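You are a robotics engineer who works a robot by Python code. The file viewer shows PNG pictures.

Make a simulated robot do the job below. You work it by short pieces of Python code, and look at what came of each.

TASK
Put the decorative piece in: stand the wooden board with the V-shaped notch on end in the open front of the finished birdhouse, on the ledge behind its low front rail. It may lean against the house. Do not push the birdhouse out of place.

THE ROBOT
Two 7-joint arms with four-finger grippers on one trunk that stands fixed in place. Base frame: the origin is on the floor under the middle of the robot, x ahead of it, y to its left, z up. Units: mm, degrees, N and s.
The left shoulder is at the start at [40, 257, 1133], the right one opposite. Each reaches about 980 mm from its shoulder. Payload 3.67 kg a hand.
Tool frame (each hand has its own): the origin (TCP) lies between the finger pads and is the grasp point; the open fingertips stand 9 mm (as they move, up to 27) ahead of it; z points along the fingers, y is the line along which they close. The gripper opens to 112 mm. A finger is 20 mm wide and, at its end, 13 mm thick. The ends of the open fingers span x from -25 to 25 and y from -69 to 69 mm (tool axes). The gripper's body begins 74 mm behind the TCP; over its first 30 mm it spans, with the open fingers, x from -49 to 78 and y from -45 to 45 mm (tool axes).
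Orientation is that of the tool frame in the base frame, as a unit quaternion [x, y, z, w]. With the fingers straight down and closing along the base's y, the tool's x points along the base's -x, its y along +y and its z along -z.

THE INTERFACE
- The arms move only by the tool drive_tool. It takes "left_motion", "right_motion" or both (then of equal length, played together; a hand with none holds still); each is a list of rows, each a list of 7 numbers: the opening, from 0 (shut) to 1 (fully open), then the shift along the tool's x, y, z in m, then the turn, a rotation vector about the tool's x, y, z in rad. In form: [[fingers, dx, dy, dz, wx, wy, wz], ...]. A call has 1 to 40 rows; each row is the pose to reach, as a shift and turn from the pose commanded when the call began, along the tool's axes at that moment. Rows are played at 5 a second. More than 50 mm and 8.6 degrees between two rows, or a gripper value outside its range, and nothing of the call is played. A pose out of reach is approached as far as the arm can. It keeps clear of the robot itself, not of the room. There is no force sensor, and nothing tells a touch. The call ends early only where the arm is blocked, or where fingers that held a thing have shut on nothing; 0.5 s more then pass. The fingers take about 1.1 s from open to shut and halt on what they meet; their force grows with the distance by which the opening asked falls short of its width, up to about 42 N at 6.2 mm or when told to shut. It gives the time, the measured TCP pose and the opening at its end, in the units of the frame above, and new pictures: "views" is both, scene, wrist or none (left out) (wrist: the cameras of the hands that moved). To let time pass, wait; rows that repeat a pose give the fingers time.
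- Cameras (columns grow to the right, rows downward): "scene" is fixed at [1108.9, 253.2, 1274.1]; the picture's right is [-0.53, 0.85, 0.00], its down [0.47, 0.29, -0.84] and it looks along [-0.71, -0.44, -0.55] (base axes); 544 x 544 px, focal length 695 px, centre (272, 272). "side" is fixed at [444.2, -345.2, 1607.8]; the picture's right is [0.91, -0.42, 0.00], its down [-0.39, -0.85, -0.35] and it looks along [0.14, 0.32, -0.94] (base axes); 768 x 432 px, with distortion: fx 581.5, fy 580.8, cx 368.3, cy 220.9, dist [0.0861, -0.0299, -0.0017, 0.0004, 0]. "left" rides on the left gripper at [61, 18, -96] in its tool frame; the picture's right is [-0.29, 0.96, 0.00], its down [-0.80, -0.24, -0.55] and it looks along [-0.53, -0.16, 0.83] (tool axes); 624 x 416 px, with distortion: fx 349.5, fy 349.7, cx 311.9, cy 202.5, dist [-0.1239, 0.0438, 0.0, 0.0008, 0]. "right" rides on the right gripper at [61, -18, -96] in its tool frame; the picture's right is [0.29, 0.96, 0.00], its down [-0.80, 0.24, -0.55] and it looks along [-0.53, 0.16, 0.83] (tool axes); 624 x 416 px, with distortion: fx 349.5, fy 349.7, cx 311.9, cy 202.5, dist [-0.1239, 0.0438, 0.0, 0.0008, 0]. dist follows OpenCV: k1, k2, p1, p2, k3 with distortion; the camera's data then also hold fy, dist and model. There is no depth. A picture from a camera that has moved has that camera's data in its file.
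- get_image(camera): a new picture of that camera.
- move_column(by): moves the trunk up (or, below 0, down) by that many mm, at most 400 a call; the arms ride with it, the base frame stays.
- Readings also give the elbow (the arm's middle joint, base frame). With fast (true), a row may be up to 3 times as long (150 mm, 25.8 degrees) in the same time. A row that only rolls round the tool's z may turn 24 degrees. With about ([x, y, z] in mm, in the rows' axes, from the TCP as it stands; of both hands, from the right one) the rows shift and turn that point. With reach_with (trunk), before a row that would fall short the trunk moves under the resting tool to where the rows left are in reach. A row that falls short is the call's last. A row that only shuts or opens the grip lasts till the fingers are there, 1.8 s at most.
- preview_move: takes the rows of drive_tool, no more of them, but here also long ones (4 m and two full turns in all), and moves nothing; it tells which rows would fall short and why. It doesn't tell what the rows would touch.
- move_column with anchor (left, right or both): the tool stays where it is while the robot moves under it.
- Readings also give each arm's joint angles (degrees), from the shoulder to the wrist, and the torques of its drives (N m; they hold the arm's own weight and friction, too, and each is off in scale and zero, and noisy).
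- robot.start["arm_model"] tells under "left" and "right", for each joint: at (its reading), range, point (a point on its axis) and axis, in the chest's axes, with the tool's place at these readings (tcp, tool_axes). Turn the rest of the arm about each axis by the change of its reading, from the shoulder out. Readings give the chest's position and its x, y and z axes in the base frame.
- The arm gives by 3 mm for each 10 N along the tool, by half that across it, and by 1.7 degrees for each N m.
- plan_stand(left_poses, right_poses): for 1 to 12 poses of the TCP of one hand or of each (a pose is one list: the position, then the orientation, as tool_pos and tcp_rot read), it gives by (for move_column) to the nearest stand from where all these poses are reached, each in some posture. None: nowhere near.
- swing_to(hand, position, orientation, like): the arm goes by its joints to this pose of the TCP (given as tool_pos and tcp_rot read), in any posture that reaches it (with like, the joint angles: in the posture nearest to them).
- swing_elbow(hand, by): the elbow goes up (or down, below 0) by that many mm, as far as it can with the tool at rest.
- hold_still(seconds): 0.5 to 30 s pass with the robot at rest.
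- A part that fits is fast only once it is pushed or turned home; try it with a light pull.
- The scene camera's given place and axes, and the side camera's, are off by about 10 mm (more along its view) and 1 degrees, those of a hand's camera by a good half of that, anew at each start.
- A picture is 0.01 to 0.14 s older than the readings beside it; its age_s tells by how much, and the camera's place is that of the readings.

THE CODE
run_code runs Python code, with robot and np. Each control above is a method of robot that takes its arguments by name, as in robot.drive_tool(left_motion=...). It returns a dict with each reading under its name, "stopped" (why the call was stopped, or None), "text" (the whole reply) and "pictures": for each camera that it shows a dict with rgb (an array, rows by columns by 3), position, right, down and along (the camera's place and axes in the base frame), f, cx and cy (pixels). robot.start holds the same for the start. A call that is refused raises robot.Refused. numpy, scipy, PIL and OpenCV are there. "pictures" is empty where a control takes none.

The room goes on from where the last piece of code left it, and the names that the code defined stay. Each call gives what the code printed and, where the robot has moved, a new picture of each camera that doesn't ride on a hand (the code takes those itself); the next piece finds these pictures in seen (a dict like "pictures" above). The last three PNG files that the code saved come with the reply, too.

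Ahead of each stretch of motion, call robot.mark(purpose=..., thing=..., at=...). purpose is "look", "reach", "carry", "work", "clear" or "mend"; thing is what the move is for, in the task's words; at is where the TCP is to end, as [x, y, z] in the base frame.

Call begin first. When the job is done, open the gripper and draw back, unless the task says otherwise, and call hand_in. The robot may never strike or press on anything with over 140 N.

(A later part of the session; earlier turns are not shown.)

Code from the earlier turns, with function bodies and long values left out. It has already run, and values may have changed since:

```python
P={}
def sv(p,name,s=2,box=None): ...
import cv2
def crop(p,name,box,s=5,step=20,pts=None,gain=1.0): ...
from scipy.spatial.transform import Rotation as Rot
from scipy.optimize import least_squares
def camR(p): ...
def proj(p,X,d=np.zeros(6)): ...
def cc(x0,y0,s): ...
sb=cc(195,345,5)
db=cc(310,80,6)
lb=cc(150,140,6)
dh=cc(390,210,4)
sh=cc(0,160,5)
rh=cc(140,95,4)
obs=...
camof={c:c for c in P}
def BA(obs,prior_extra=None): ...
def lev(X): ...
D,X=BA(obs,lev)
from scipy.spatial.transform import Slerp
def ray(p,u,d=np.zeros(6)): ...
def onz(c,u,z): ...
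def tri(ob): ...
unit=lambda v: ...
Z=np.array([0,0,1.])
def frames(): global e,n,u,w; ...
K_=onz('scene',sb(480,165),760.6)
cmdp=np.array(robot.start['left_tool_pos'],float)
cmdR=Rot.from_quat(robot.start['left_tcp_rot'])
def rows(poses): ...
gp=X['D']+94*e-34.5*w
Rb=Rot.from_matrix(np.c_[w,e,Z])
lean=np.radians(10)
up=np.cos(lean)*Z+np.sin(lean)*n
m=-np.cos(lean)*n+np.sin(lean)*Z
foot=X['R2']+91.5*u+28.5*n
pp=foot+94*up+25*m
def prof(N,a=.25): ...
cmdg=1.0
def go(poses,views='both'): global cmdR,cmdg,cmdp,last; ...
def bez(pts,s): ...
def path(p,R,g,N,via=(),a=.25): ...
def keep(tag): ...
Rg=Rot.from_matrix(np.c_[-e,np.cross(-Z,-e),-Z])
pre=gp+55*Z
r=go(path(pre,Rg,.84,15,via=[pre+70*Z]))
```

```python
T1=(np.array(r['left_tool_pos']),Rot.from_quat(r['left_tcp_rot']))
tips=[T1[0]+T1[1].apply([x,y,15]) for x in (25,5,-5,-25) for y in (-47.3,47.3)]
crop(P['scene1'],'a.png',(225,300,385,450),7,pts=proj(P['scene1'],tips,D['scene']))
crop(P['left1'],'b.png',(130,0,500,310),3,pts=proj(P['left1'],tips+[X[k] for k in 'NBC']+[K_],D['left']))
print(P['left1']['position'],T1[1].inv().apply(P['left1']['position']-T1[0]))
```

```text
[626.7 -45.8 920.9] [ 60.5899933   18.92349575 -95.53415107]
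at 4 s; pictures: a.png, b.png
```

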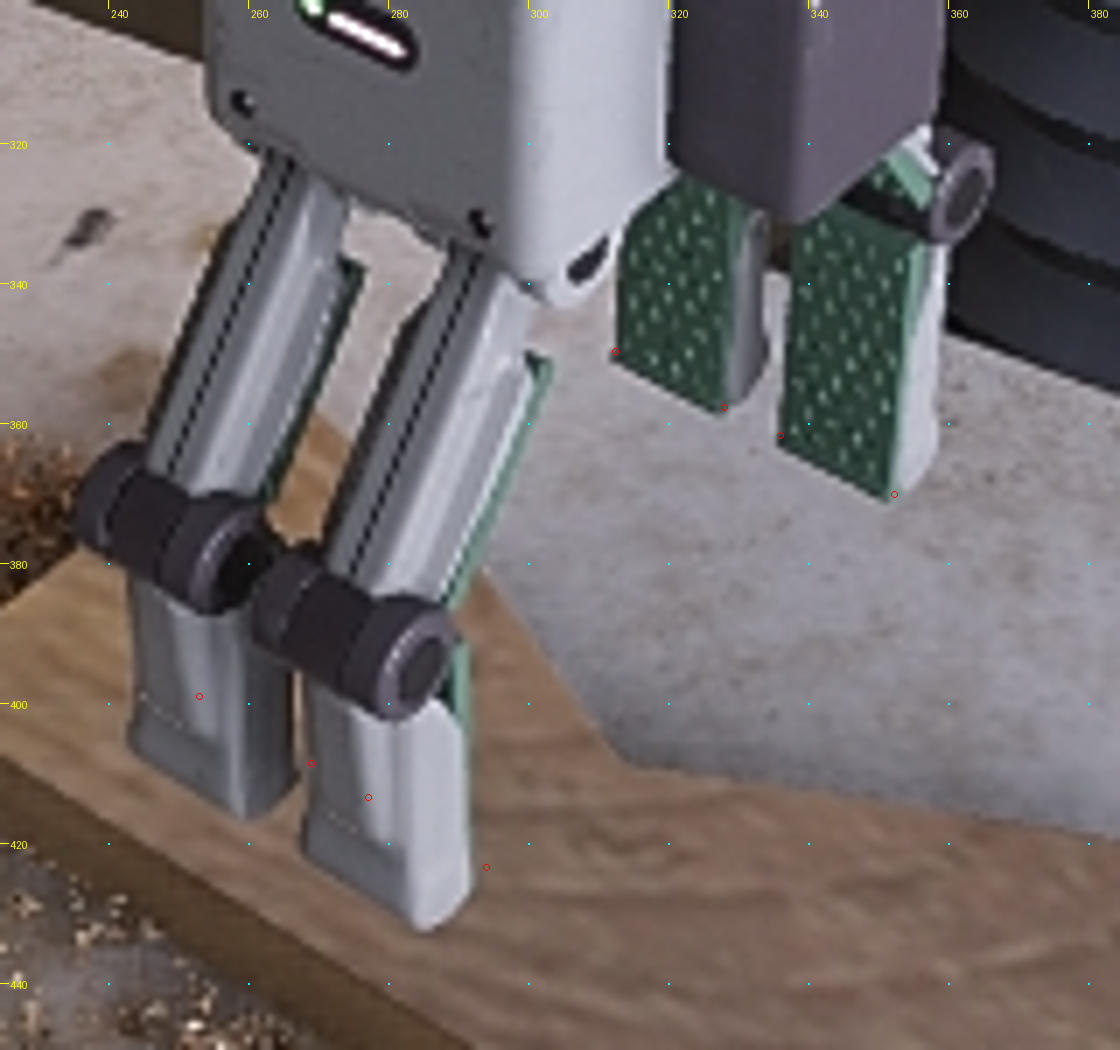

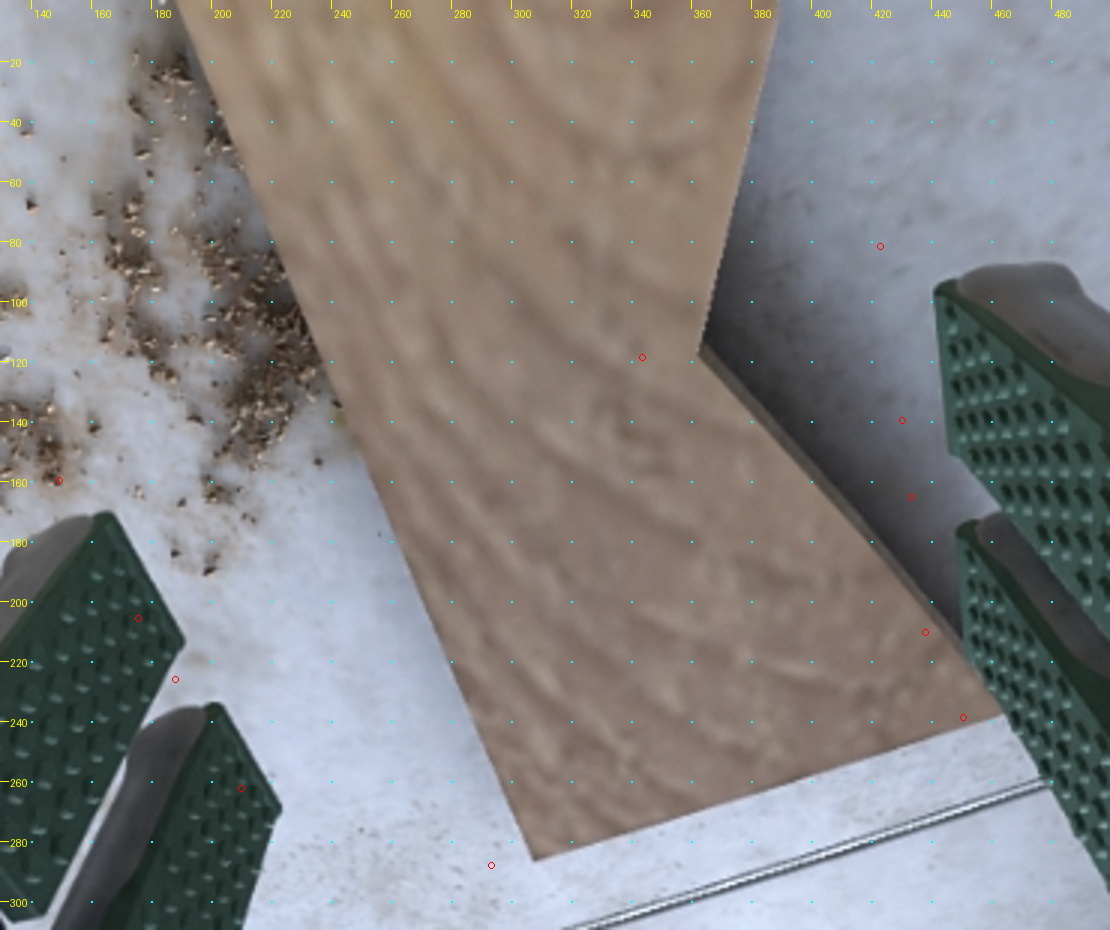

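```python
h=cc(0,0,2);l1=cc(130,0,3);s1=cc(225,300,7)
obs['N']['left1']=l1(699,352);obs['C']['left1']=l1(534,861)
obs['chip']={'left1':h(157,285),'scene':h(385,997),'side':(468.5,158.5)}
T0=(np.array(robot.start['left_tool_pos']),Rot.from_quat(robot.start['left_tcp_rot']))
TR=(np.array(robot.start['right_tool_pos']),Rot.from_quat(robot.start['right_tcp_rot']))
fo=[]
def addf(c,T,gap,zi,sy,pts,cv=h):
    for i,p_ in enumerate(pts):
        if p_: fo.append((c,T,gap,zi,sy,i,cv(*p_)))
addf('left',T0,111.7,0,-1,[(277,375),(332,463),(360,504),(403,573)]);addf('left',T0,111.7,0,1,[(957,192),(961,310),(962,362),(963,452)])
addf('left1',T1,94.7,1,-1,[(333,341),(383,428),(408,469),(448,538)]);addf('left1',T1,94.7,1,1,[(883,192),(892,301),(897,352),None])
addf('right',TR,112.2,0,-1,[(350,198),(341,310),(336,355),(332,440)]);addf('right',TR,112.2,0,1,[(970,378),(918,457),(892,497),(849,560)])
addf('scene1',T1,94.7,1,1,[(614,358),(722,414),(780,446),(890,502)],s1)
def BA2():
    cams=['scene','side','left','right']; names=list(obs)
    sig={'scene':[8,8,12,.8,.8,.8],'side':[8,8,12,.8,.8,.8],'left':[4,4,5,.45,.45,.45],'right':[4,4,5,.45,.45,.45]}
    def un(x): return {c:x[6*i:6*i+6] for i,c in enumerate(cams)},{n:x[24+3*i:27+3*i] for i,n in enumerate(names)},x[-5:]
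    def fr(D,q): return [proj(P[c],T[0]+T[1].apply([[q[2],q[3],-q[3],-q[2]][i],sy*(gap/2+q[4]),q[zi]]),D[camof[c]])[0]-uv for c,T,gap,zi,sy,i,uv in fo]
    def f(x):
        D,X,q=un(x)
        r=[D[c]/np.array(sig[c]) for c in cams]
        for n in names:
            for c,u in obs[n].items(): r.append((proj(P[c],X[n],D[camof[c]])[0]-u)/(1.5 if c=='left1' else .7))
        r+= [a/1.5 for a in fr(D,q)]
        r.append(lev(X)); r.append((q-[9,16,25,5,0])/[.7,5,.5,.5,.5])
        return np.concatenate(r)
    x0=np.r_[np.concatenate([D[c] for c in cams]),np.concatenate([X.get(n,[700,0,750]) for n in names]),9,16,25,5,0].astype(float)
    s=least_squares(f,x0,loss='soft_l1');D_,X_,q=un(s.x)
    for c in cams: print(c,D_[c].round(2))
    for n in names: print(n,X_[n].round(1),{c:round(float(np.linalg.norm(proj(P[c],X_[n],D_[camof[c]])[0]-u)),1) for c,u in obs[n].items()})
    print(q.round(2),np.linalg.norm(fr(D_,q),axis=1).round(1))
    return D_,X_
D,X=BA2();frames()
K_=onz('scene',sb(480,165),X['N'][2])
for k,v in [(k,X[k]) for k in 'ANBC']+[('K',K_),('tcp',T1[0]),('k2',onz('left1',l1(778,0),X['N'][2])),('edge',onz('left1',l1(178,0),X['N'][2]))]: print(k,((v-X['D'])@e).round(1),((v-X['D'])@w).round(1))
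print(e)
```

```text
scene [ 1.3  -5.73  6.95  0.02 -0.13 -0.35]
side [ 4.03  2.92  4.97  0.45 -0.32 -0.64]
left [-2.99 -4.79  1.87 -0.8  -0.74  0.41]
right [-1.85 -5.74 -7.67  0.06  0.3   0.36]
A [579.9 -77.5 755.7] {'scene': 0.3, 'side': 0.3, 'left': 0.1}
N [627.5  10.9 755.8] {'scene': 0.6, 'side': 0.3, 'left': 0.3, 'left1': 0.5}
B [596.5 105.2 756. ] {'scene': 0.3, 'side': 0.4, 'left': 0.7}
C [699.1 102.9 755.8] {'scene': 0.1, 'side': 0.2, 'left': 0.4, 'left1': 0.7}
D [670.1 -91.8 755.5] {'scene': 0.4, 'side': 0.2, 'left': 0.3}
Bb [596.  105.9 739.3] {'scene': 0.4, 'side': 0.4, 'left': 0.4}
Ab [579.5 -78.8 739.3] {'side': 0.6, 'left': 0.4}
R1 [ 548.5 -259.   797. ] {'side': 0.9, 'scene': 0.3, 'right': 0.2, 'left': 0.3}
R2 [ 556.7 -274.   797. ] {'side': 0.2, 'scene': 0.4, 'right': 0.5}
R3 [ 709.  -169.2  797.2] {'side': 0.3, 'scene': 0.4, 'right': 1.1}
R4 [ 717.8 -183.6  797.1] {'side': 0.3, 'scene': 0.1, 'right': 0.3}
F1 [ 578.7 -320.1  882.5] {'side': 0.7, 'scene': 0.6, 'right': 0.1}
F2 [ 740.6 -229.5  882.3] {'side': 0.2, 'scene': 0.3, 'right': 0.2}
F3 [ 578.8 -320.3  864.6] {'scene': 0.1, 'right': 0.1}
F4 [ 741.2 -228.7  863.9] {'scene': 0.2, 'right': 0.2}
knot [ 678.5 -270.9  884.6] {'side': 0.1, 'scene': 0.0, 'right': 0.1}
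screw [ 636.  -405.4  922.9] {'side': 0.3, 'scene': 0.4, 'right': 0.4}
W1 [ 598.3 -345.6  754.8] {'side': 0.2, 'scene': 1.0, 'right': 0.3}
W2 [ 612.  -337.8  754.5] {'scene': 0.1, 'right': 0.1}
yk [ 581.6 -348.2  755.3] {'side': 0.2, 'scene': 0.3, 'right': 0.1}
Fl [ 716.6 -186.6  754.3] {'side': 0.6, 'scene': 0.7, 'right': 0.8}
R1b [ 548.2 -259.   739.2] {'right': 0.3, 'side': 0.7, 'left': 0.2}
seam [495.  149.1 739.1] {'scene': 0.5, 'side': 0.6, 'left': 0.4}
spot [ 544.6 -141.4  739.1] {'scene': 0.5, 'side': 0.3, 'left': 0.4, 'right': 0.3}
chip [776.1 -38.2 740.6] {'left1': 0.4, 'scene': 0.2, 'side': 0.7}
[ 8.91 16.57 24.82  5.08  0.19] [3.8 3.5 2.3 3.1 1.2 0.8 1.  1.  1.6 1.9 2.8 2.6 3.8 2.7 2.9 1.1 1.3 0.7 1.1 0.8 0.4 1.1 0.1 0.6 0.5 0.2 0.5]
A 0.9 -91.3
N 95.3 -57.3
B 184.0 -101.8
C 196.8 0.0
K 46.4 -79.1
tcp 99.6 -30.9
k2 48.6 -78.7
edge 25.2 0.6
[0.14707927 0.98912471 0.        ]
at 4 s; pictures: none, as the robot has not moved
```

```python
rr=robot.get_image(camera='left');print(rr['text'])
gp=X['D']+93.8*e-34.5*w;gp[2]=765.5
Rg=Rot.from_matrix(np.c_[-e,np.cross(-Z,-e),-Z])
off=np.array([-1,1.5,1.0])
robot.mark(purpose='reach',thing='wooden board with the V-shaped notch',at=[float(v) for v in gp])
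r=go(path(gp-off,Rg,.80,6,a=.4))
keep('2');T2=(np.array(r['left_tool_pos']),Rot.from_quat(r['left_tcp_rot']))
print(gp)
crop(P['left2'],'b.png',(0,0,624,416),2,step=50,pts=proj(P['left2'],[X[k] for k in 'NBC']+[K_],D['left']))
crop(P['scene2'],'a.png',(195,330,425,520),5)
```

```text
taken
t: 5.7
left_tool_pos: [648.0, 6.2, 765.9]
left_tcp_rot: [-0.653, 0.758, -0.001, -0.002]
left_finger_gap: 91.0
left_joint angles: [70.0, 12.3, -78.7, 65.0, 69.6, -87.3, 132.6]
left_joint torques: [27.23, -2.04, 12.4, 2.35, -0.21, 0.25, -0.05]
left_elbow: [369.5, 301.9, 1016.8]
right_tool_pos: [455.2, -333.9, 1003.1]
right_tcp_rot: [-0.001, 1.0, 0.001, -0.001]
right_finger_gap: 112.2
right_joint angles: [-18.6, 118.6, 23.9, 121.0, 114.8, -78.6, 39.1]
right_joint torques: [13.81, 12.4, 12.49, -4.12, 0.07, -0.12, -0.03]
right_elbow: [123.5, -563.0, 1293.6]
left joints allow a turn about the tool's z of: [300.0, -40.0]
trunk travel left (down, up): [-253.0, 261.0]
chest position: [5.0, -2.2, 1131.2]
chest axes: [[1.0, 0.0, -0.0046], [0.0, 1.0, 0.0016], [0.0046, -0.0016, 1.0]]
err [-2.8  1.6  1.4] [-0.24  0.1  -0.05]
[649.79416868   6.06953763 765.5       ]
at 6 s; pictures: scene, side, b.png, a.png
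```

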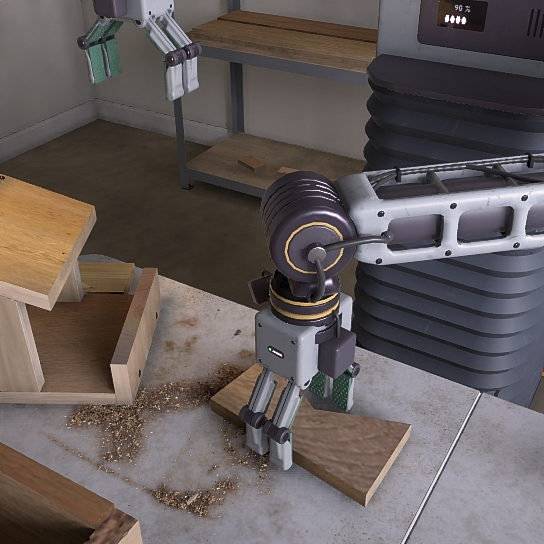

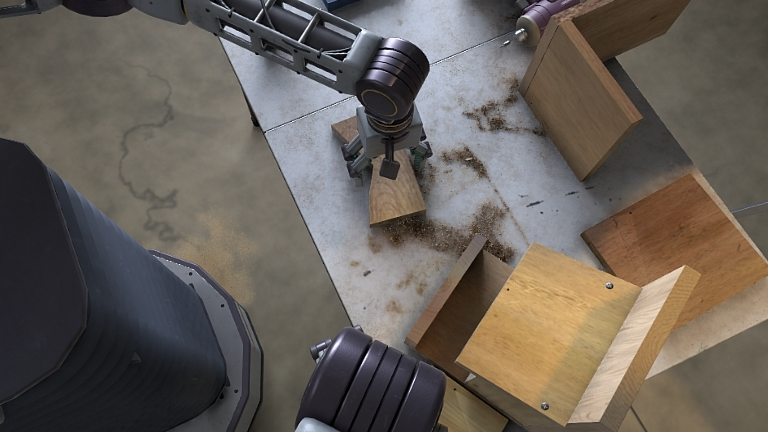

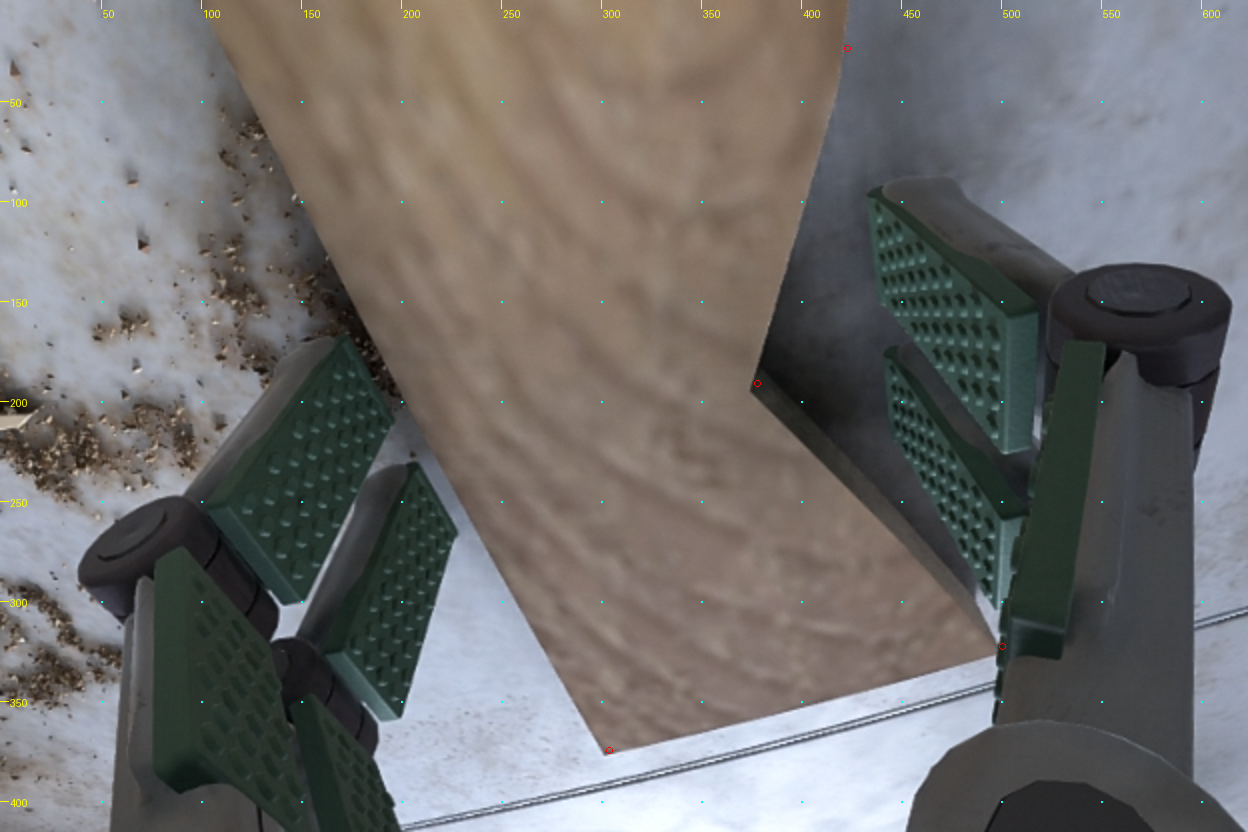

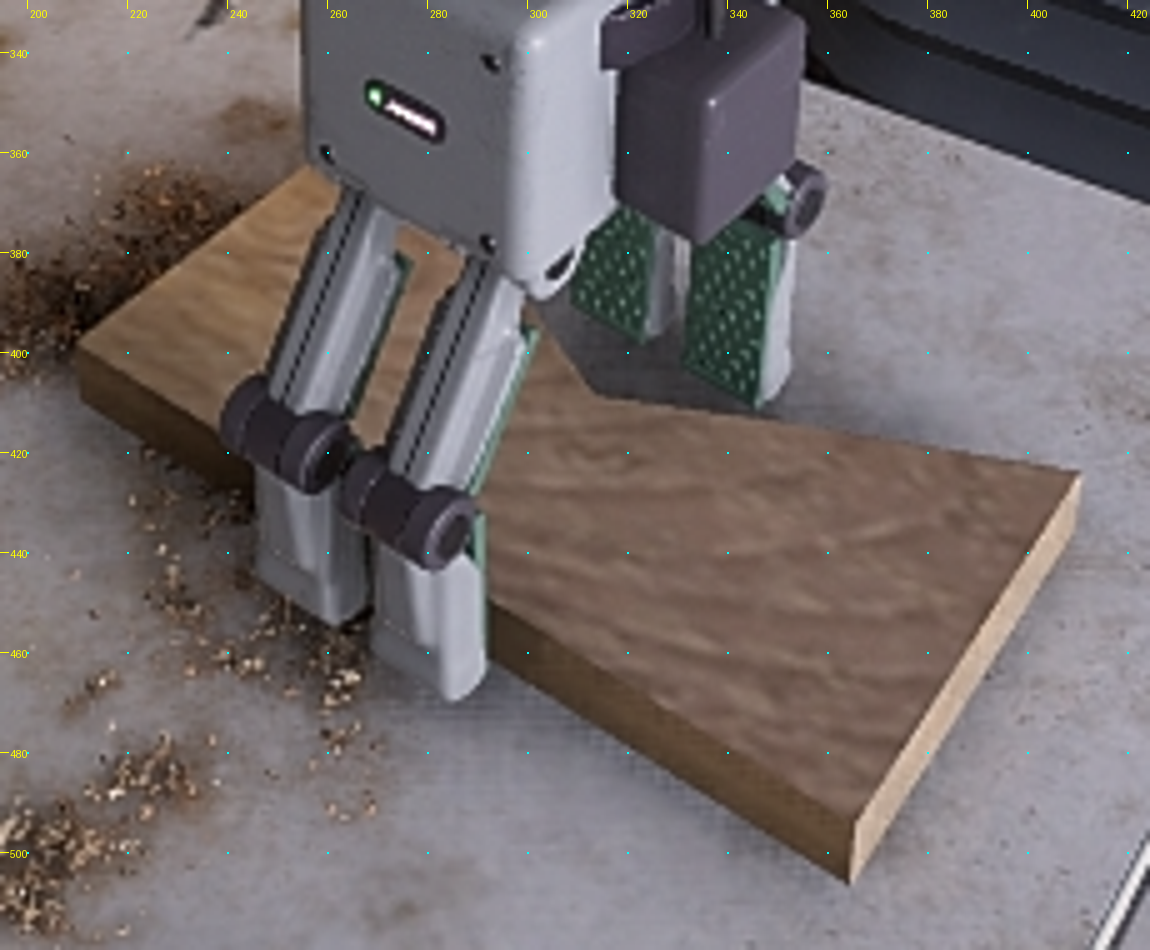

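```python
r=go([(0.5,cmdp,cmdR)])
keep('3');T3=(np.array(r['left_tool_pos']),Rot.from_quat(r['left_tcp_rot']))
crop(P['left3'],'b.png',(0,0,624,416),2,step=50,pts=proj(P['left3'],[X[k] for k in 'NBC']+[K_],D['left']))
crop(P['scene3'],'a.png',(195,330,425,520),5,pts=proj(P['scene3'],[X[k] for k in 'NBCD'],D['scene']))
```

```text
t: 6.5
left_tool_pos: [647.7, 6.0, 766.4]
left_tcp_rot: [-0.653, 0.758, -0.002, 0.002]
left_finger_gap: 70.0
left_joint angles: [70.1, 12.4, -78.9, 65.5, 69.2, -87.3, 133.0]
left_joint torques: [26.39, -1.09, 11.72, 2.65, -0.39, 0.05, 0.1]
left_elbow: [369.5, 301.9, 1016.8]
right_tool_pos: [455.1, -334.0, 1003.1]
right_tcp_rot: [-0.001, 1.0, 0.001, -0.001]
right_finger_gap: 112.2
right_joint angles: [-18.6, 118.6, 23.9, 121.0, 114.8, -78.6, 39.1]
right_joint torques: [14.32, 12.76, 12.57, -4.2, 0.07, -0.13, -0.08]
right_elbow: [123.5, -563.0, 1293.6]
left joints allow a turn about the tool's z of: [300.0, -40.0]
trunk travel left (down, up): [-253.0, 261.0]
chest position: [4.9, -2.2, 1131.2]
chest axes: [[1.0, 0.0, -0.0045], [0.0, 1.0, 0.0016], [0.0045, -0.0016, 1.0]]
err [-3.1  1.4  1.9] [-0.02 -0.32 -0.05]
at 7 s; pictures: scene, side, b.png, a.png
```

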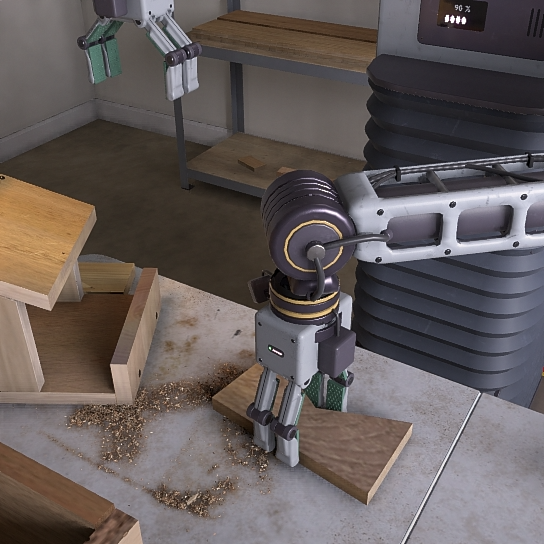

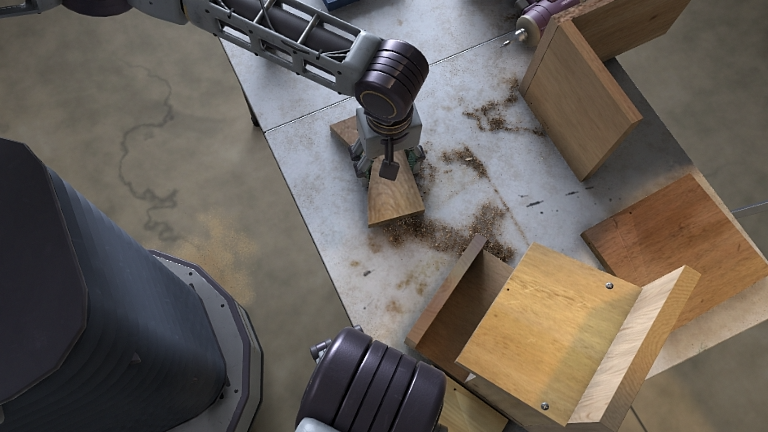

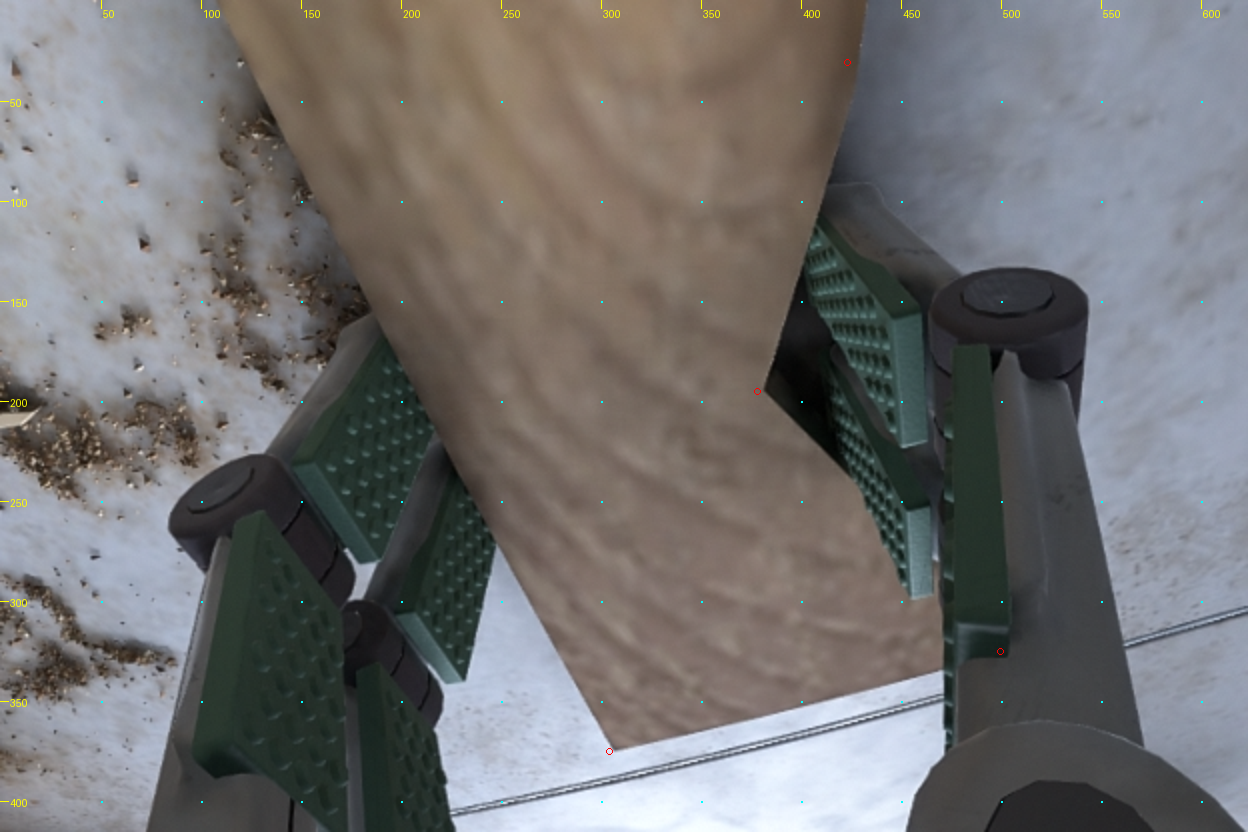

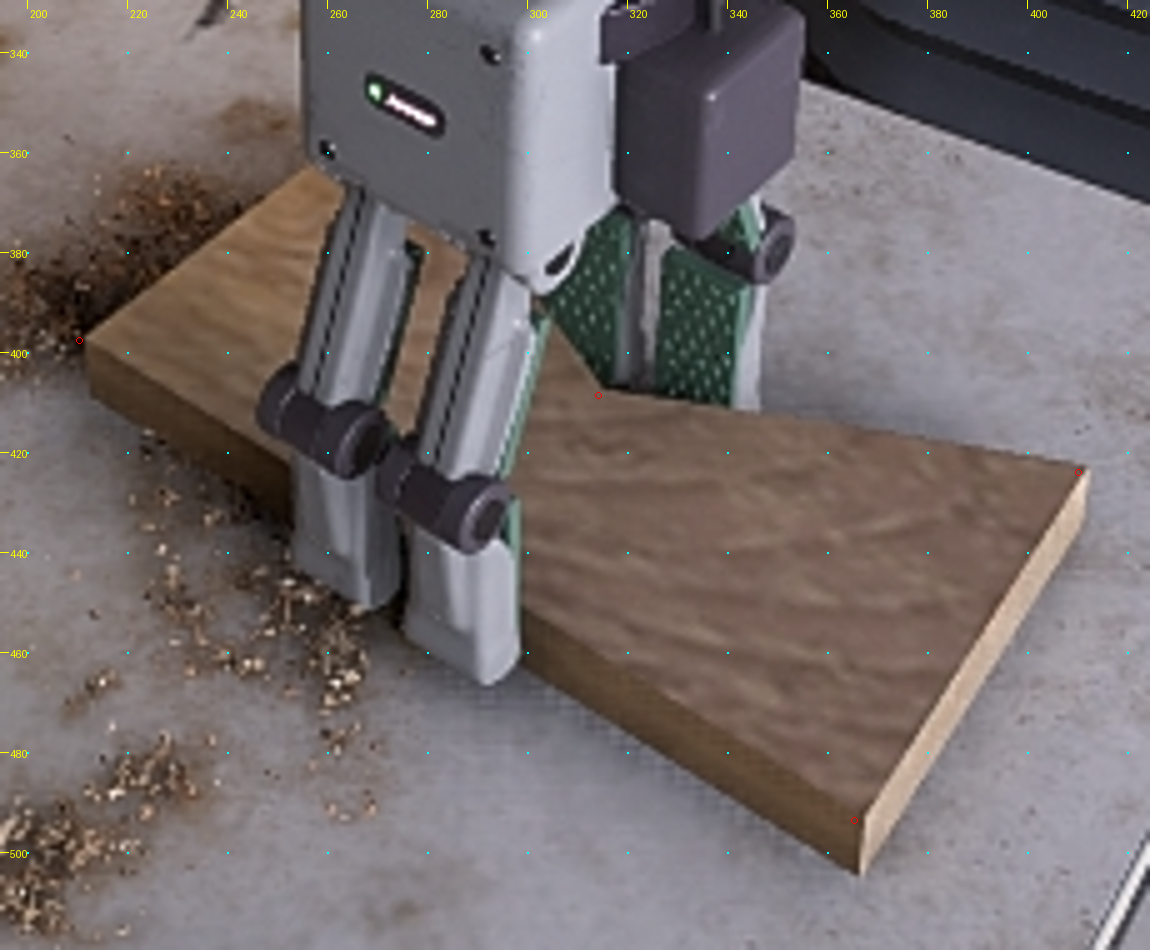

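```python
TH=16.5
poly={'D':(0,0),'A':(.9,91.3),'K':(46.4,79.1),'N':(95.3,57.3),'B':(184,101.8),'C':(196.8,0)}
Bt={}
for k,(a,b) in poly.items():
    Bt[k]=np.array([93.8-a,b-34.7,10.7]);Bt[k+'b']=np.array([93.8-a,b-34.7,10.7+TH])
footT=(Bt['Db']+Bt['Ab'])/2
zf=754.5
def hc(p): p=np.atleast_2d(p); return np.c_[(p-X['R2'])@u,(p-X['R2'])@n,p[:,2]]
print(hc([X[k] for k in ['R1','R3','R4','F1','F2','F3','F4','W1']]).round(1))
def place(lean,nf,z,uf=92):
    l=np.radians(lean);up=np.cos(l)*Z+np.sin(l)*n;tz=np.cos(l)*n-np.sin(l)*Z
    R=Rot.from_matrix(np.c_[-up,np.cross(tz,-up),tz]);f=X['R2']+uf*u+nf*n;f[2]=z
    return f-R.apply(footT),R
pp,Rp=place(5,29,820)
am=robot.start['arm_model']['left']
def fk(q,rd):
    R=np.eye(3);t=np.zeros(3);pts=[];ax=[]
    for i in range(7):
        p=np.array(am['point'][i]);a=unit(am['axis'][i]);pts.append(R@p+t);ax.append(R@a)
        Ri=Rot.from_rotvec(a*np.radians(q[i]-am['at'][i])).as_matrix();t=R@(p-Ri@p)+t;R=R@Ri
    C=np.array(rd['chest axes']).T;c=np.array(rd['chest position'])
    return C@(R@am['tcp']+t)+c,Rot.from_matrix(C@R@np.array(am['tool_axes']).T),np.array(pts)@C.T+c,np.array(ax)@C.T
def ikpath(poses,rd):
    q=np.array(rd['left_joint angles'],float);out=[]
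    for g,p,R in poses:
        for _ in range(15):
            tp,tR,pts,ax=fk(q,rd);J=np.r_[np.cross(ax,tp-pts).T/300,ax.T]
            er=np.r_[(p-tp)/300,(R*tR.inv()).as_rotvec()]
            q=q+np.degrees(J.T@np.linalg.solve(J@J.T+1e-4*np.eye(6),er))*.7
        out.append((q.copy(),fk(q,rd)[2]))
    return out
def carry(mode,N=32):
    S=Slerp([0,1],Rot.concatenate([cmdR,Rp]))
    z0=cmdR.apply([0,0,1]);z1=Rp.apply([0,0,1]);axv=np.cross(z0,z1);sw=unit(axv)*np.arccos(z0@z1)
    roll=((Rot.from_rotvec(sw)*cmdR).inv()*Rp).as_rotvec()
    sp=prof(N,.15);sr=np.r_[np.zeros(3),prof(N-6,.2),np.ones(3)]
    out=[]
    for a,b in zip(sp,np.clip(sr,0,1)):
        p=bez([cmdp,cmdp+150*Z,pp-110*n+25*Z,pp],a)
        out.append((.5,p,S(b) if mode==0 else Rot.from_rotvec(sw*b)*cmdR*Rot.from_rotvec(roll*b)))
    return out
BV=np.array(list(Bt.values()))
for mode in (0,1):
    ps=carry(mode);print(mode,robot.preview_move(left_motion=rows(ps+[(.5,*place(10,28.4,zf))]))['text'])
    for i,((g,p,R),(q,pts)) in enumerate(zip(ps,ikpath(ps,last))):
        H=hc(p+R.apply(BV))
        if i%2: print(i,p.round(),'minz',H[:,2].min().round(),'maxn',H[:,1].max().round(),q.round(),pts[3].round(),pts[5].round())
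```

```text
[[  0.1 -17.1 797. ]
 [184.1 -17.  797.2]
 [184.6  -0.2 797.1]
 [ -3.4  51.  882.5]
 [182.2  51.1 882.3]
 [ -3.4  51.2 864.6]
 [183.1  50.6 863.9]
 [  1.3  82.8 754.8]]
0 every row is in reach
1 [651.   5. 769.] minz 742.0 maxn -102.0 [ 70.  11. -79.  63.  70. -87. 132.] [ 373.  292. 1020.] [651.   5. 990.]
3 [650.   3. 790.] minz 763.0 maxn -101.0 [ 72.  12. -78.  64.  70. -89. 133.] [ 375.  295. 1028.] [ 649.    3. 1012.]
5 [647.  -3. 818.] minz 785.0 maxn -98.0 [ 73.  13. -78.  69.  69. -90. 132.] [ 377.  303. 1039.] [ 634.   -5. 1039.]
7 [643. -13. 842.] minz 796.0 maxn -96.0 [ 75.  16. -80.  78.  64. -87. 130.] [ 377.  319. 1050.] [ 596.  -16. 1059.]
9 [638. -27. 863.] minz 801.0 maxn -95.0 [ 77.  18. -83.  87.  57. -83. 127.] [ 376.  335. 1060.] [ 554.  -24. 1068.]
11 [633. -43. 880.] minz 804.0 maxn -92.0 [ 79.  20. -86.  95.  49. -79. 124.] [ 375.  347. 1068.] [ 515.  -29. 1068.]
13 [627. -62. 894.] minz 805.0 maxn -88.0 [ 80.  22. -89. 100.  41. -73. 120.] [ 373.  356. 1074.] [ 483.  -30. 1060.]
15 [621. -83. 906.] minz 805.0 maxn -82.0 [ 81.  23. -92. 104.  32. -67. 117.] [ 372.  363. 1077.] [ 459.  -27. 1045.]
17 [ 617. -106.  914.] minz 807.0 maxn -72.0 [ 81.  24. -96. 107.  21. -59. 114.] [ 371.  367. 1078.] [ 445.  -23. 1027.]
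19 [ 614. -130.  920.] minz 809.0 maxn -47.0 [ 81.  24. -98. 106.  10. -51. 111.] [ 369.  369. 1076.] [ 442.  -19. 1005.]
21 [ 612. -154.  923.] minz 813.0 maxn -26.0 [  80.   24. -100.  104.   -1.  -40.  109.] [ 369.  368. 1069.] [452. -15. 983.]
23 [ 613. -179.  924.] minz 818.0 maxn -8.0 [  77.   23. -100.  100.  -15.  -29.  108.] [ 367.  363. 1054.] [472. -13. 962.]
25 [ 617. -203.  922.] minz 824.0 maxn 7.0 [ 73.  21. -95.  93. -30. -17. 108.] [ 363.  351. 1028.] [499. -17. 947.]
27 [ 624. -226.  919.] minz 824.0 maxn 27.0 [ 69.  18. -91.  87. -36. -11. 108.] [ 362.  330. 1008.] [516. -33. 939.]
29 [ 631. -240.  916.] minz 820.0 maxn 43.0 [ 68.  15. -90.  84. -37. -10. 108.] [ 363.  314. 1003.] [523. -48. 935.]
31 [ 632. -243.  915.] minz 820.0 maxn 46.0 [ 68.  14. -90.  83. -37. -10. 108.] [ 363.  310. 1001.] [525. -51. 935.]
1 every row is in reach
1 [651.   5. 769.] minz 742.0 maxn -102.0 [ 70.  11. -79.  63.  70. -87. 132.] [ 373.  292. 1020.] [651.   5. 990.]
3 [650.   3. 790.] minz 763.0 maxn -101.0 [ 72.  12. -78.  64.  70. -89. 132.] [ 375.  295. 1028.] [ 650.    3. 1012.]
5 [647.  -3. 818.] minz 785.0 maxn -98.0 [ 73.  13. -77.  69.  71. -89. 130.] [ 376.  306. 1036.] [ 642.    7. 1039.]
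7 [643. -13. 842.] minz 797.0 maxn -99.0 [ 73.  17. -75.  75.  72. -85. 120.] [ 372.  330. 1037.] [ 625.   20. 1060.]
9 [638. -27. 863.] minz 807.0 maxn -104.0 [ 72.  21. -73.  82.  73. -79. 109.] [ 365.  352. 1034.] [ 605.   33. 1073.]
11 [633. -43. 880.] minz 821.0 maxn -109.0 [ 70.  24. -72.  88.  72. -72.  97.] [ 358.  369. 1030.] [ 585.   42. 1079.]
13 [627. -62. 894.] minz 835.0 maxn -99.0 [ 69.  26. -71.  92.  71. -65.  86.] [ 352.  381. 1024.] [ 566.   47. 1077.]
15 [621. -83. 906.] minz 829.0 maxn -68.0 [ 67.  27. -72.  96.  68. -57.  75.] [ 346.  389. 1016.] [ 548.   47. 1069.]
17 [ 617. -106.  914.] minz 821.0 maxn -42.0 [ 66.  28. -73.  98.  65. -48.  64.] [ 341.  392. 1009.] [ 533.   43. 1054.]
19 [ 614. -130.  920.] minz 815.0 maxn -24.0 [ 65.  28. -74.  99.  60. -38.  54.] [ 338.  391. 1001.] [ 521.   36. 1034.]
21 [ 612. -154.  923.] minz 812.0 maxn -11.0 [ 63.  26. -76.  99.  52. -28.  46.] [337. 384. 991.] [ 513.   24. 1009.]
23 [ 613. -179.  924.] minz 815.0 maxn -1.0 [ 61.  24. -77.  96.  40. -19.  40.] [335. 369. 974.] [509.   8. 980.]
25 [ 617. -203.  922.] minz 822.0 maxn 9.0 [ 56.  20. -75.  92.  28. -12.  35.] [328. 346. 949.] [510. -11. 953.]
27 [ 624. -226.  919.] minz 824.0 maxn 27.0 [ 54.  16. -74.  87.  24.  -9.  32.] [327. 320. 938.] [516. -33. 939.]
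29 [ 631. -240.  916.] minz 820.0 maxn 43.0 [ 55.  13. -74.  84.  23.  -8.  32.] [331. 304. 939.] [523. -48. 935.]
31 [ 632. -243.  915.] minz 820.0 maxn 46.0 [ 55.  12. -74.  83.  23.  -8.  32.] [332. 301. 939.] [525. -51. 935.]
at 7 s; pictures: scene, side
```

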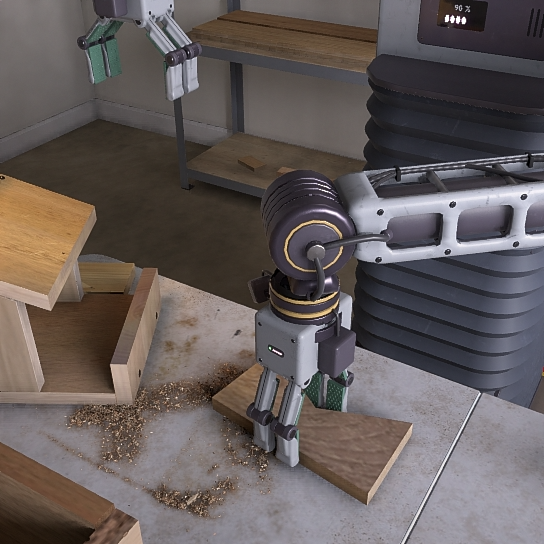

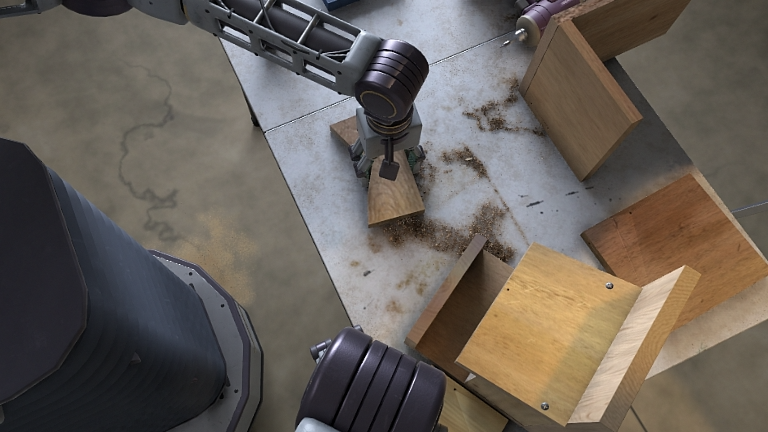

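```python
pp,Rp=place(5,25,826)
pf,Rf=place(10,28.4,zf)
robot.mark(purpose='carry',thing='wooden board with the V-shaped notch',at=[float(v) for v in pf])
r=go(carry(0,32))
keep('4');T4=(np.array(r['left_tool_pos']),Rot.from_quat(r['left_tcp_rot']))
HP=[X[k] for k in ['R1','R2','R3','R4','F1','F2','F3','F4','W1','W2']]
def show(tag,T):
    pts=list(T[0]+T[1].apply(np.array(list(Bt.values()))))+HP
    crop(P['left'+tag],'a.png',(0,0,624,416),2,step=50,pts=proj(P['left'+tag],pts,D['left']))
    crop(P['scene'+tag],'b.png',(0,80,280,430),4,pts=proj(P['scene'+tag],pts,D['scene']))
    crop(P['right'+tag],'c.png',(240,140,500,416),4,pts=proj(P['right'+tag],pts,D['right']),gain=1.3)
show('4',T4)
```

```text
t: 13.0
left_tool_pos: [629.3, -238.1, 922.5]
left_tcp_rot: [0.372, 0.638, -0.341, 0.582]
left_finger_gap: 70.0
left_joint angles: [69.9, 15.7, -91.4, 86.0, -34.2, -11.6, 106.4]
left_joint torques: [24.73, -2.04, 16.72, 3.39, -0.59, -0.44, -0.08]
left_elbow: [368.0, 319.7, 1010.2]
right_tool_pos: [455.2, -333.9, 1003.0]
right_tcp_rot: [-0.001, 1.0, 0.001, -0.001]
right_finger_gap: 112.2
right_joint angles: [-18.7, 118.7, 23.9, 121.0, 114.8, -78.6, 39.2]
right_joint torques: [14.04, 12.37, 12.57, -4.07, 0.04, -0.12, -0.1]
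right_elbow: [125.8, -556.9, 1292.3]
left joints allow a turn about the tool's z of: [350.0, -210.0]
trunk travel left (down, up): [-253.0, 261.0]
chest position: [4.9, -2.5, 1131.6]
chest axes: [[1.0, 0.0, -0.0045], [0.0, 1.0, 0.0018], [0.0045, -0.0018, 1.0]]
err [-1.1  1.6  1.1] [0.1  0.2  0.15]
at 13 s; pictures: scene, side, a.png, b.png, c.png
```

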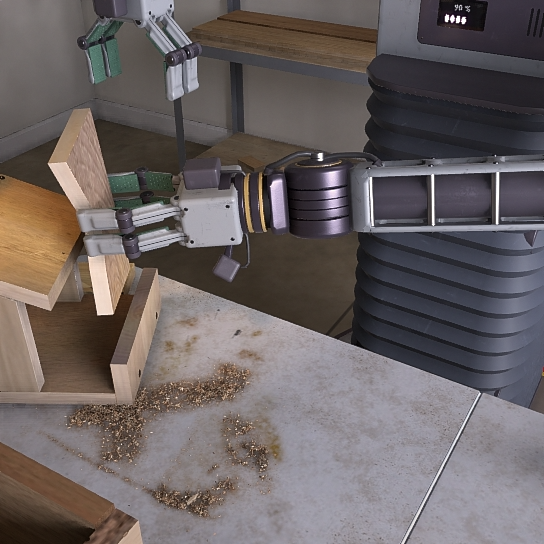

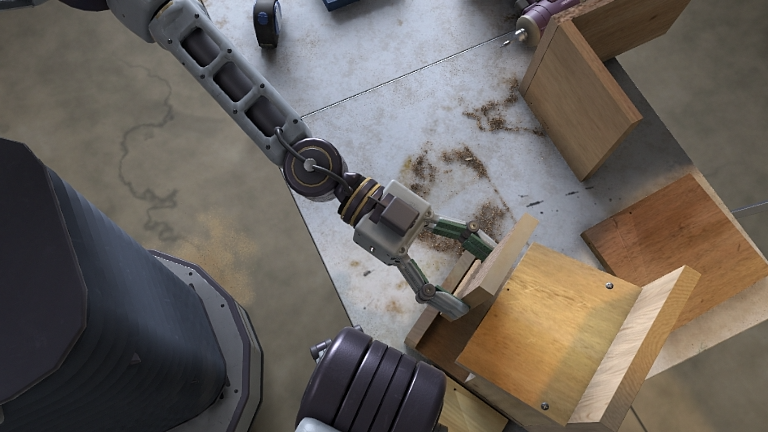

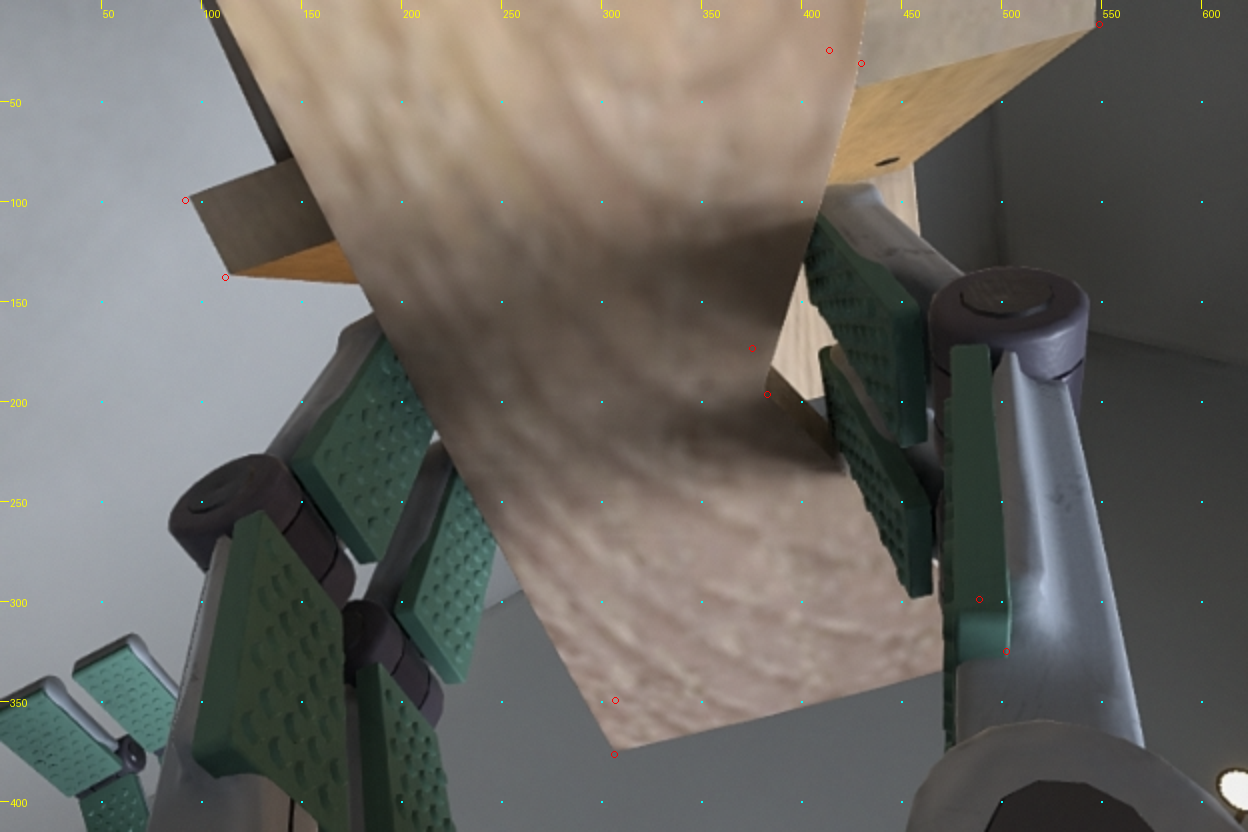

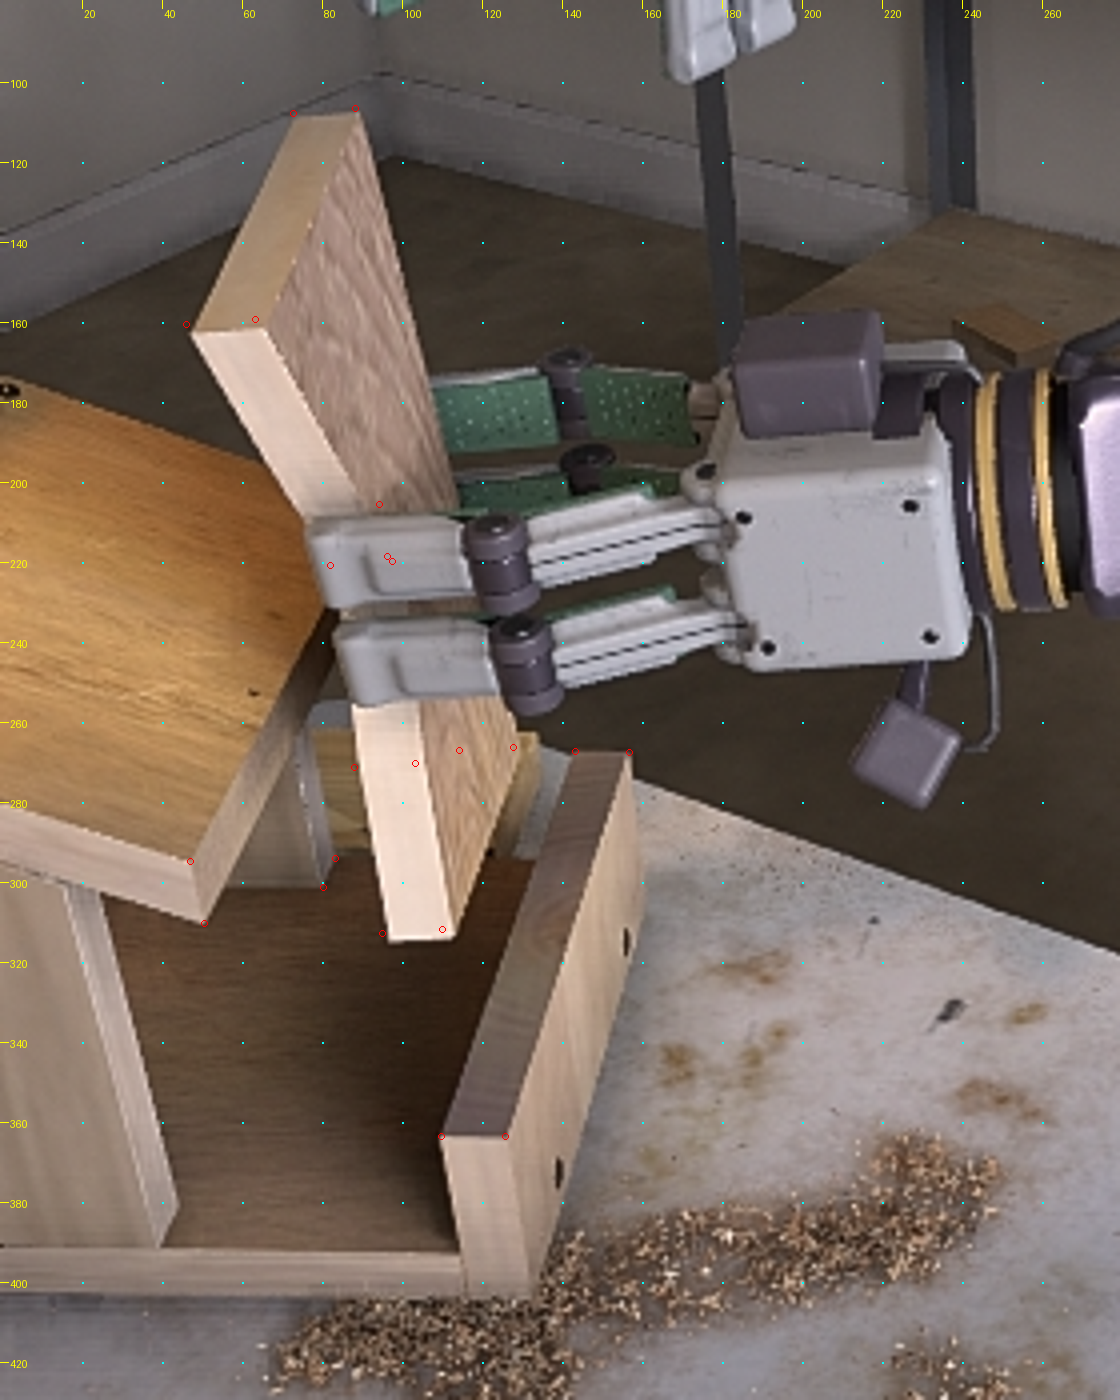

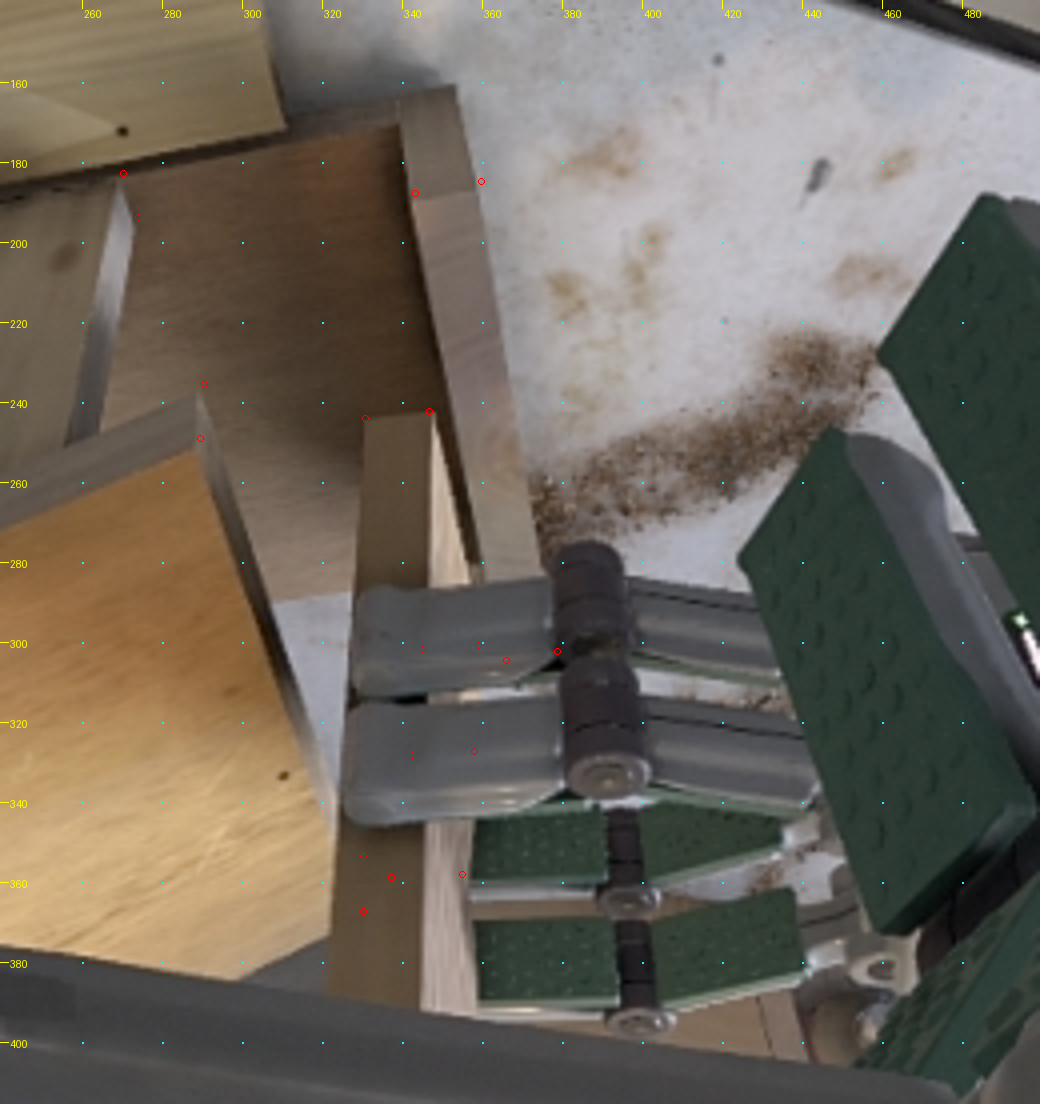

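```python
s4=cc(0,80,4);r4=cc(240,140,4)
def fitboard(ob,T):
    def f(x):
        p=T[0]+x[:3];R=Rot.from_rotvec(np.radians(x[3:]))*T[1]
        return np.concatenate([proj(P[c],p+R.apply(Bt[k]),D[c])[0]-uv for c,k,uv in ob]+[x[:3]/20,x[3:]/5])
    s=least_squares(f,np.zeros(6));x=s.x;p=T[0]+x[:3];R=Rot.from_rotvec(np.radians(x[3:]))*T[1]
    print(x.round(2),s.fun.round(1))
    for k in ['A','Ab','D','Db','Bb','Cb']: print(k,hc(p+R.apply(Bt[k])).round(1))
    return p,R
F4=fitboard([('scene','Bb',s4(191,333)),('scene','B',s4(264,329)),('scene','Cb',s4(297,116)),('scene','C',s4(360,112)),('scene','Ab',s4(389,941)),('scene','A',s4(454,938)),('right','D',r4(432,411)),('right','Db',r4(364,418))],T4)
print(F4[0]-cmdp,np.degrees((F4[1]*cmdR.inv()).as_rotvec()))
crop(P['side4'],'a.png',(390,190,590,380),6,pts=proj(P['side'],list(F4[0]+F4[1].apply(BV))+HP,D['side']))
```

```text
[-0.94  1.17 -1.62 -0.03  0.45  0.02] [ 0.4  0.2 -0.5 -0.1  0.2  1.   0.   0.7  0.6 -0.9 -0.7 -1.  -0.6  0.4  0.6  0.3 -0.   0.1 -0.1 -0.   0.1  0. ]
A [[136.3   4.4 826.9]]
Ab [[136.4  20.8 825.3]]
D [[ 45.    4.6 826.8]]
Db [[ 45.1  21.  825.3]]
Bb [[ 148.6   38.  1007.5]]
Cb [[  46.9   39.5 1021.2]]
[-2.05184361  2.73341368 -0.49035082] [0.07710885 0.6497721  0.16626588]
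at 13 s; pictures: a.png
```

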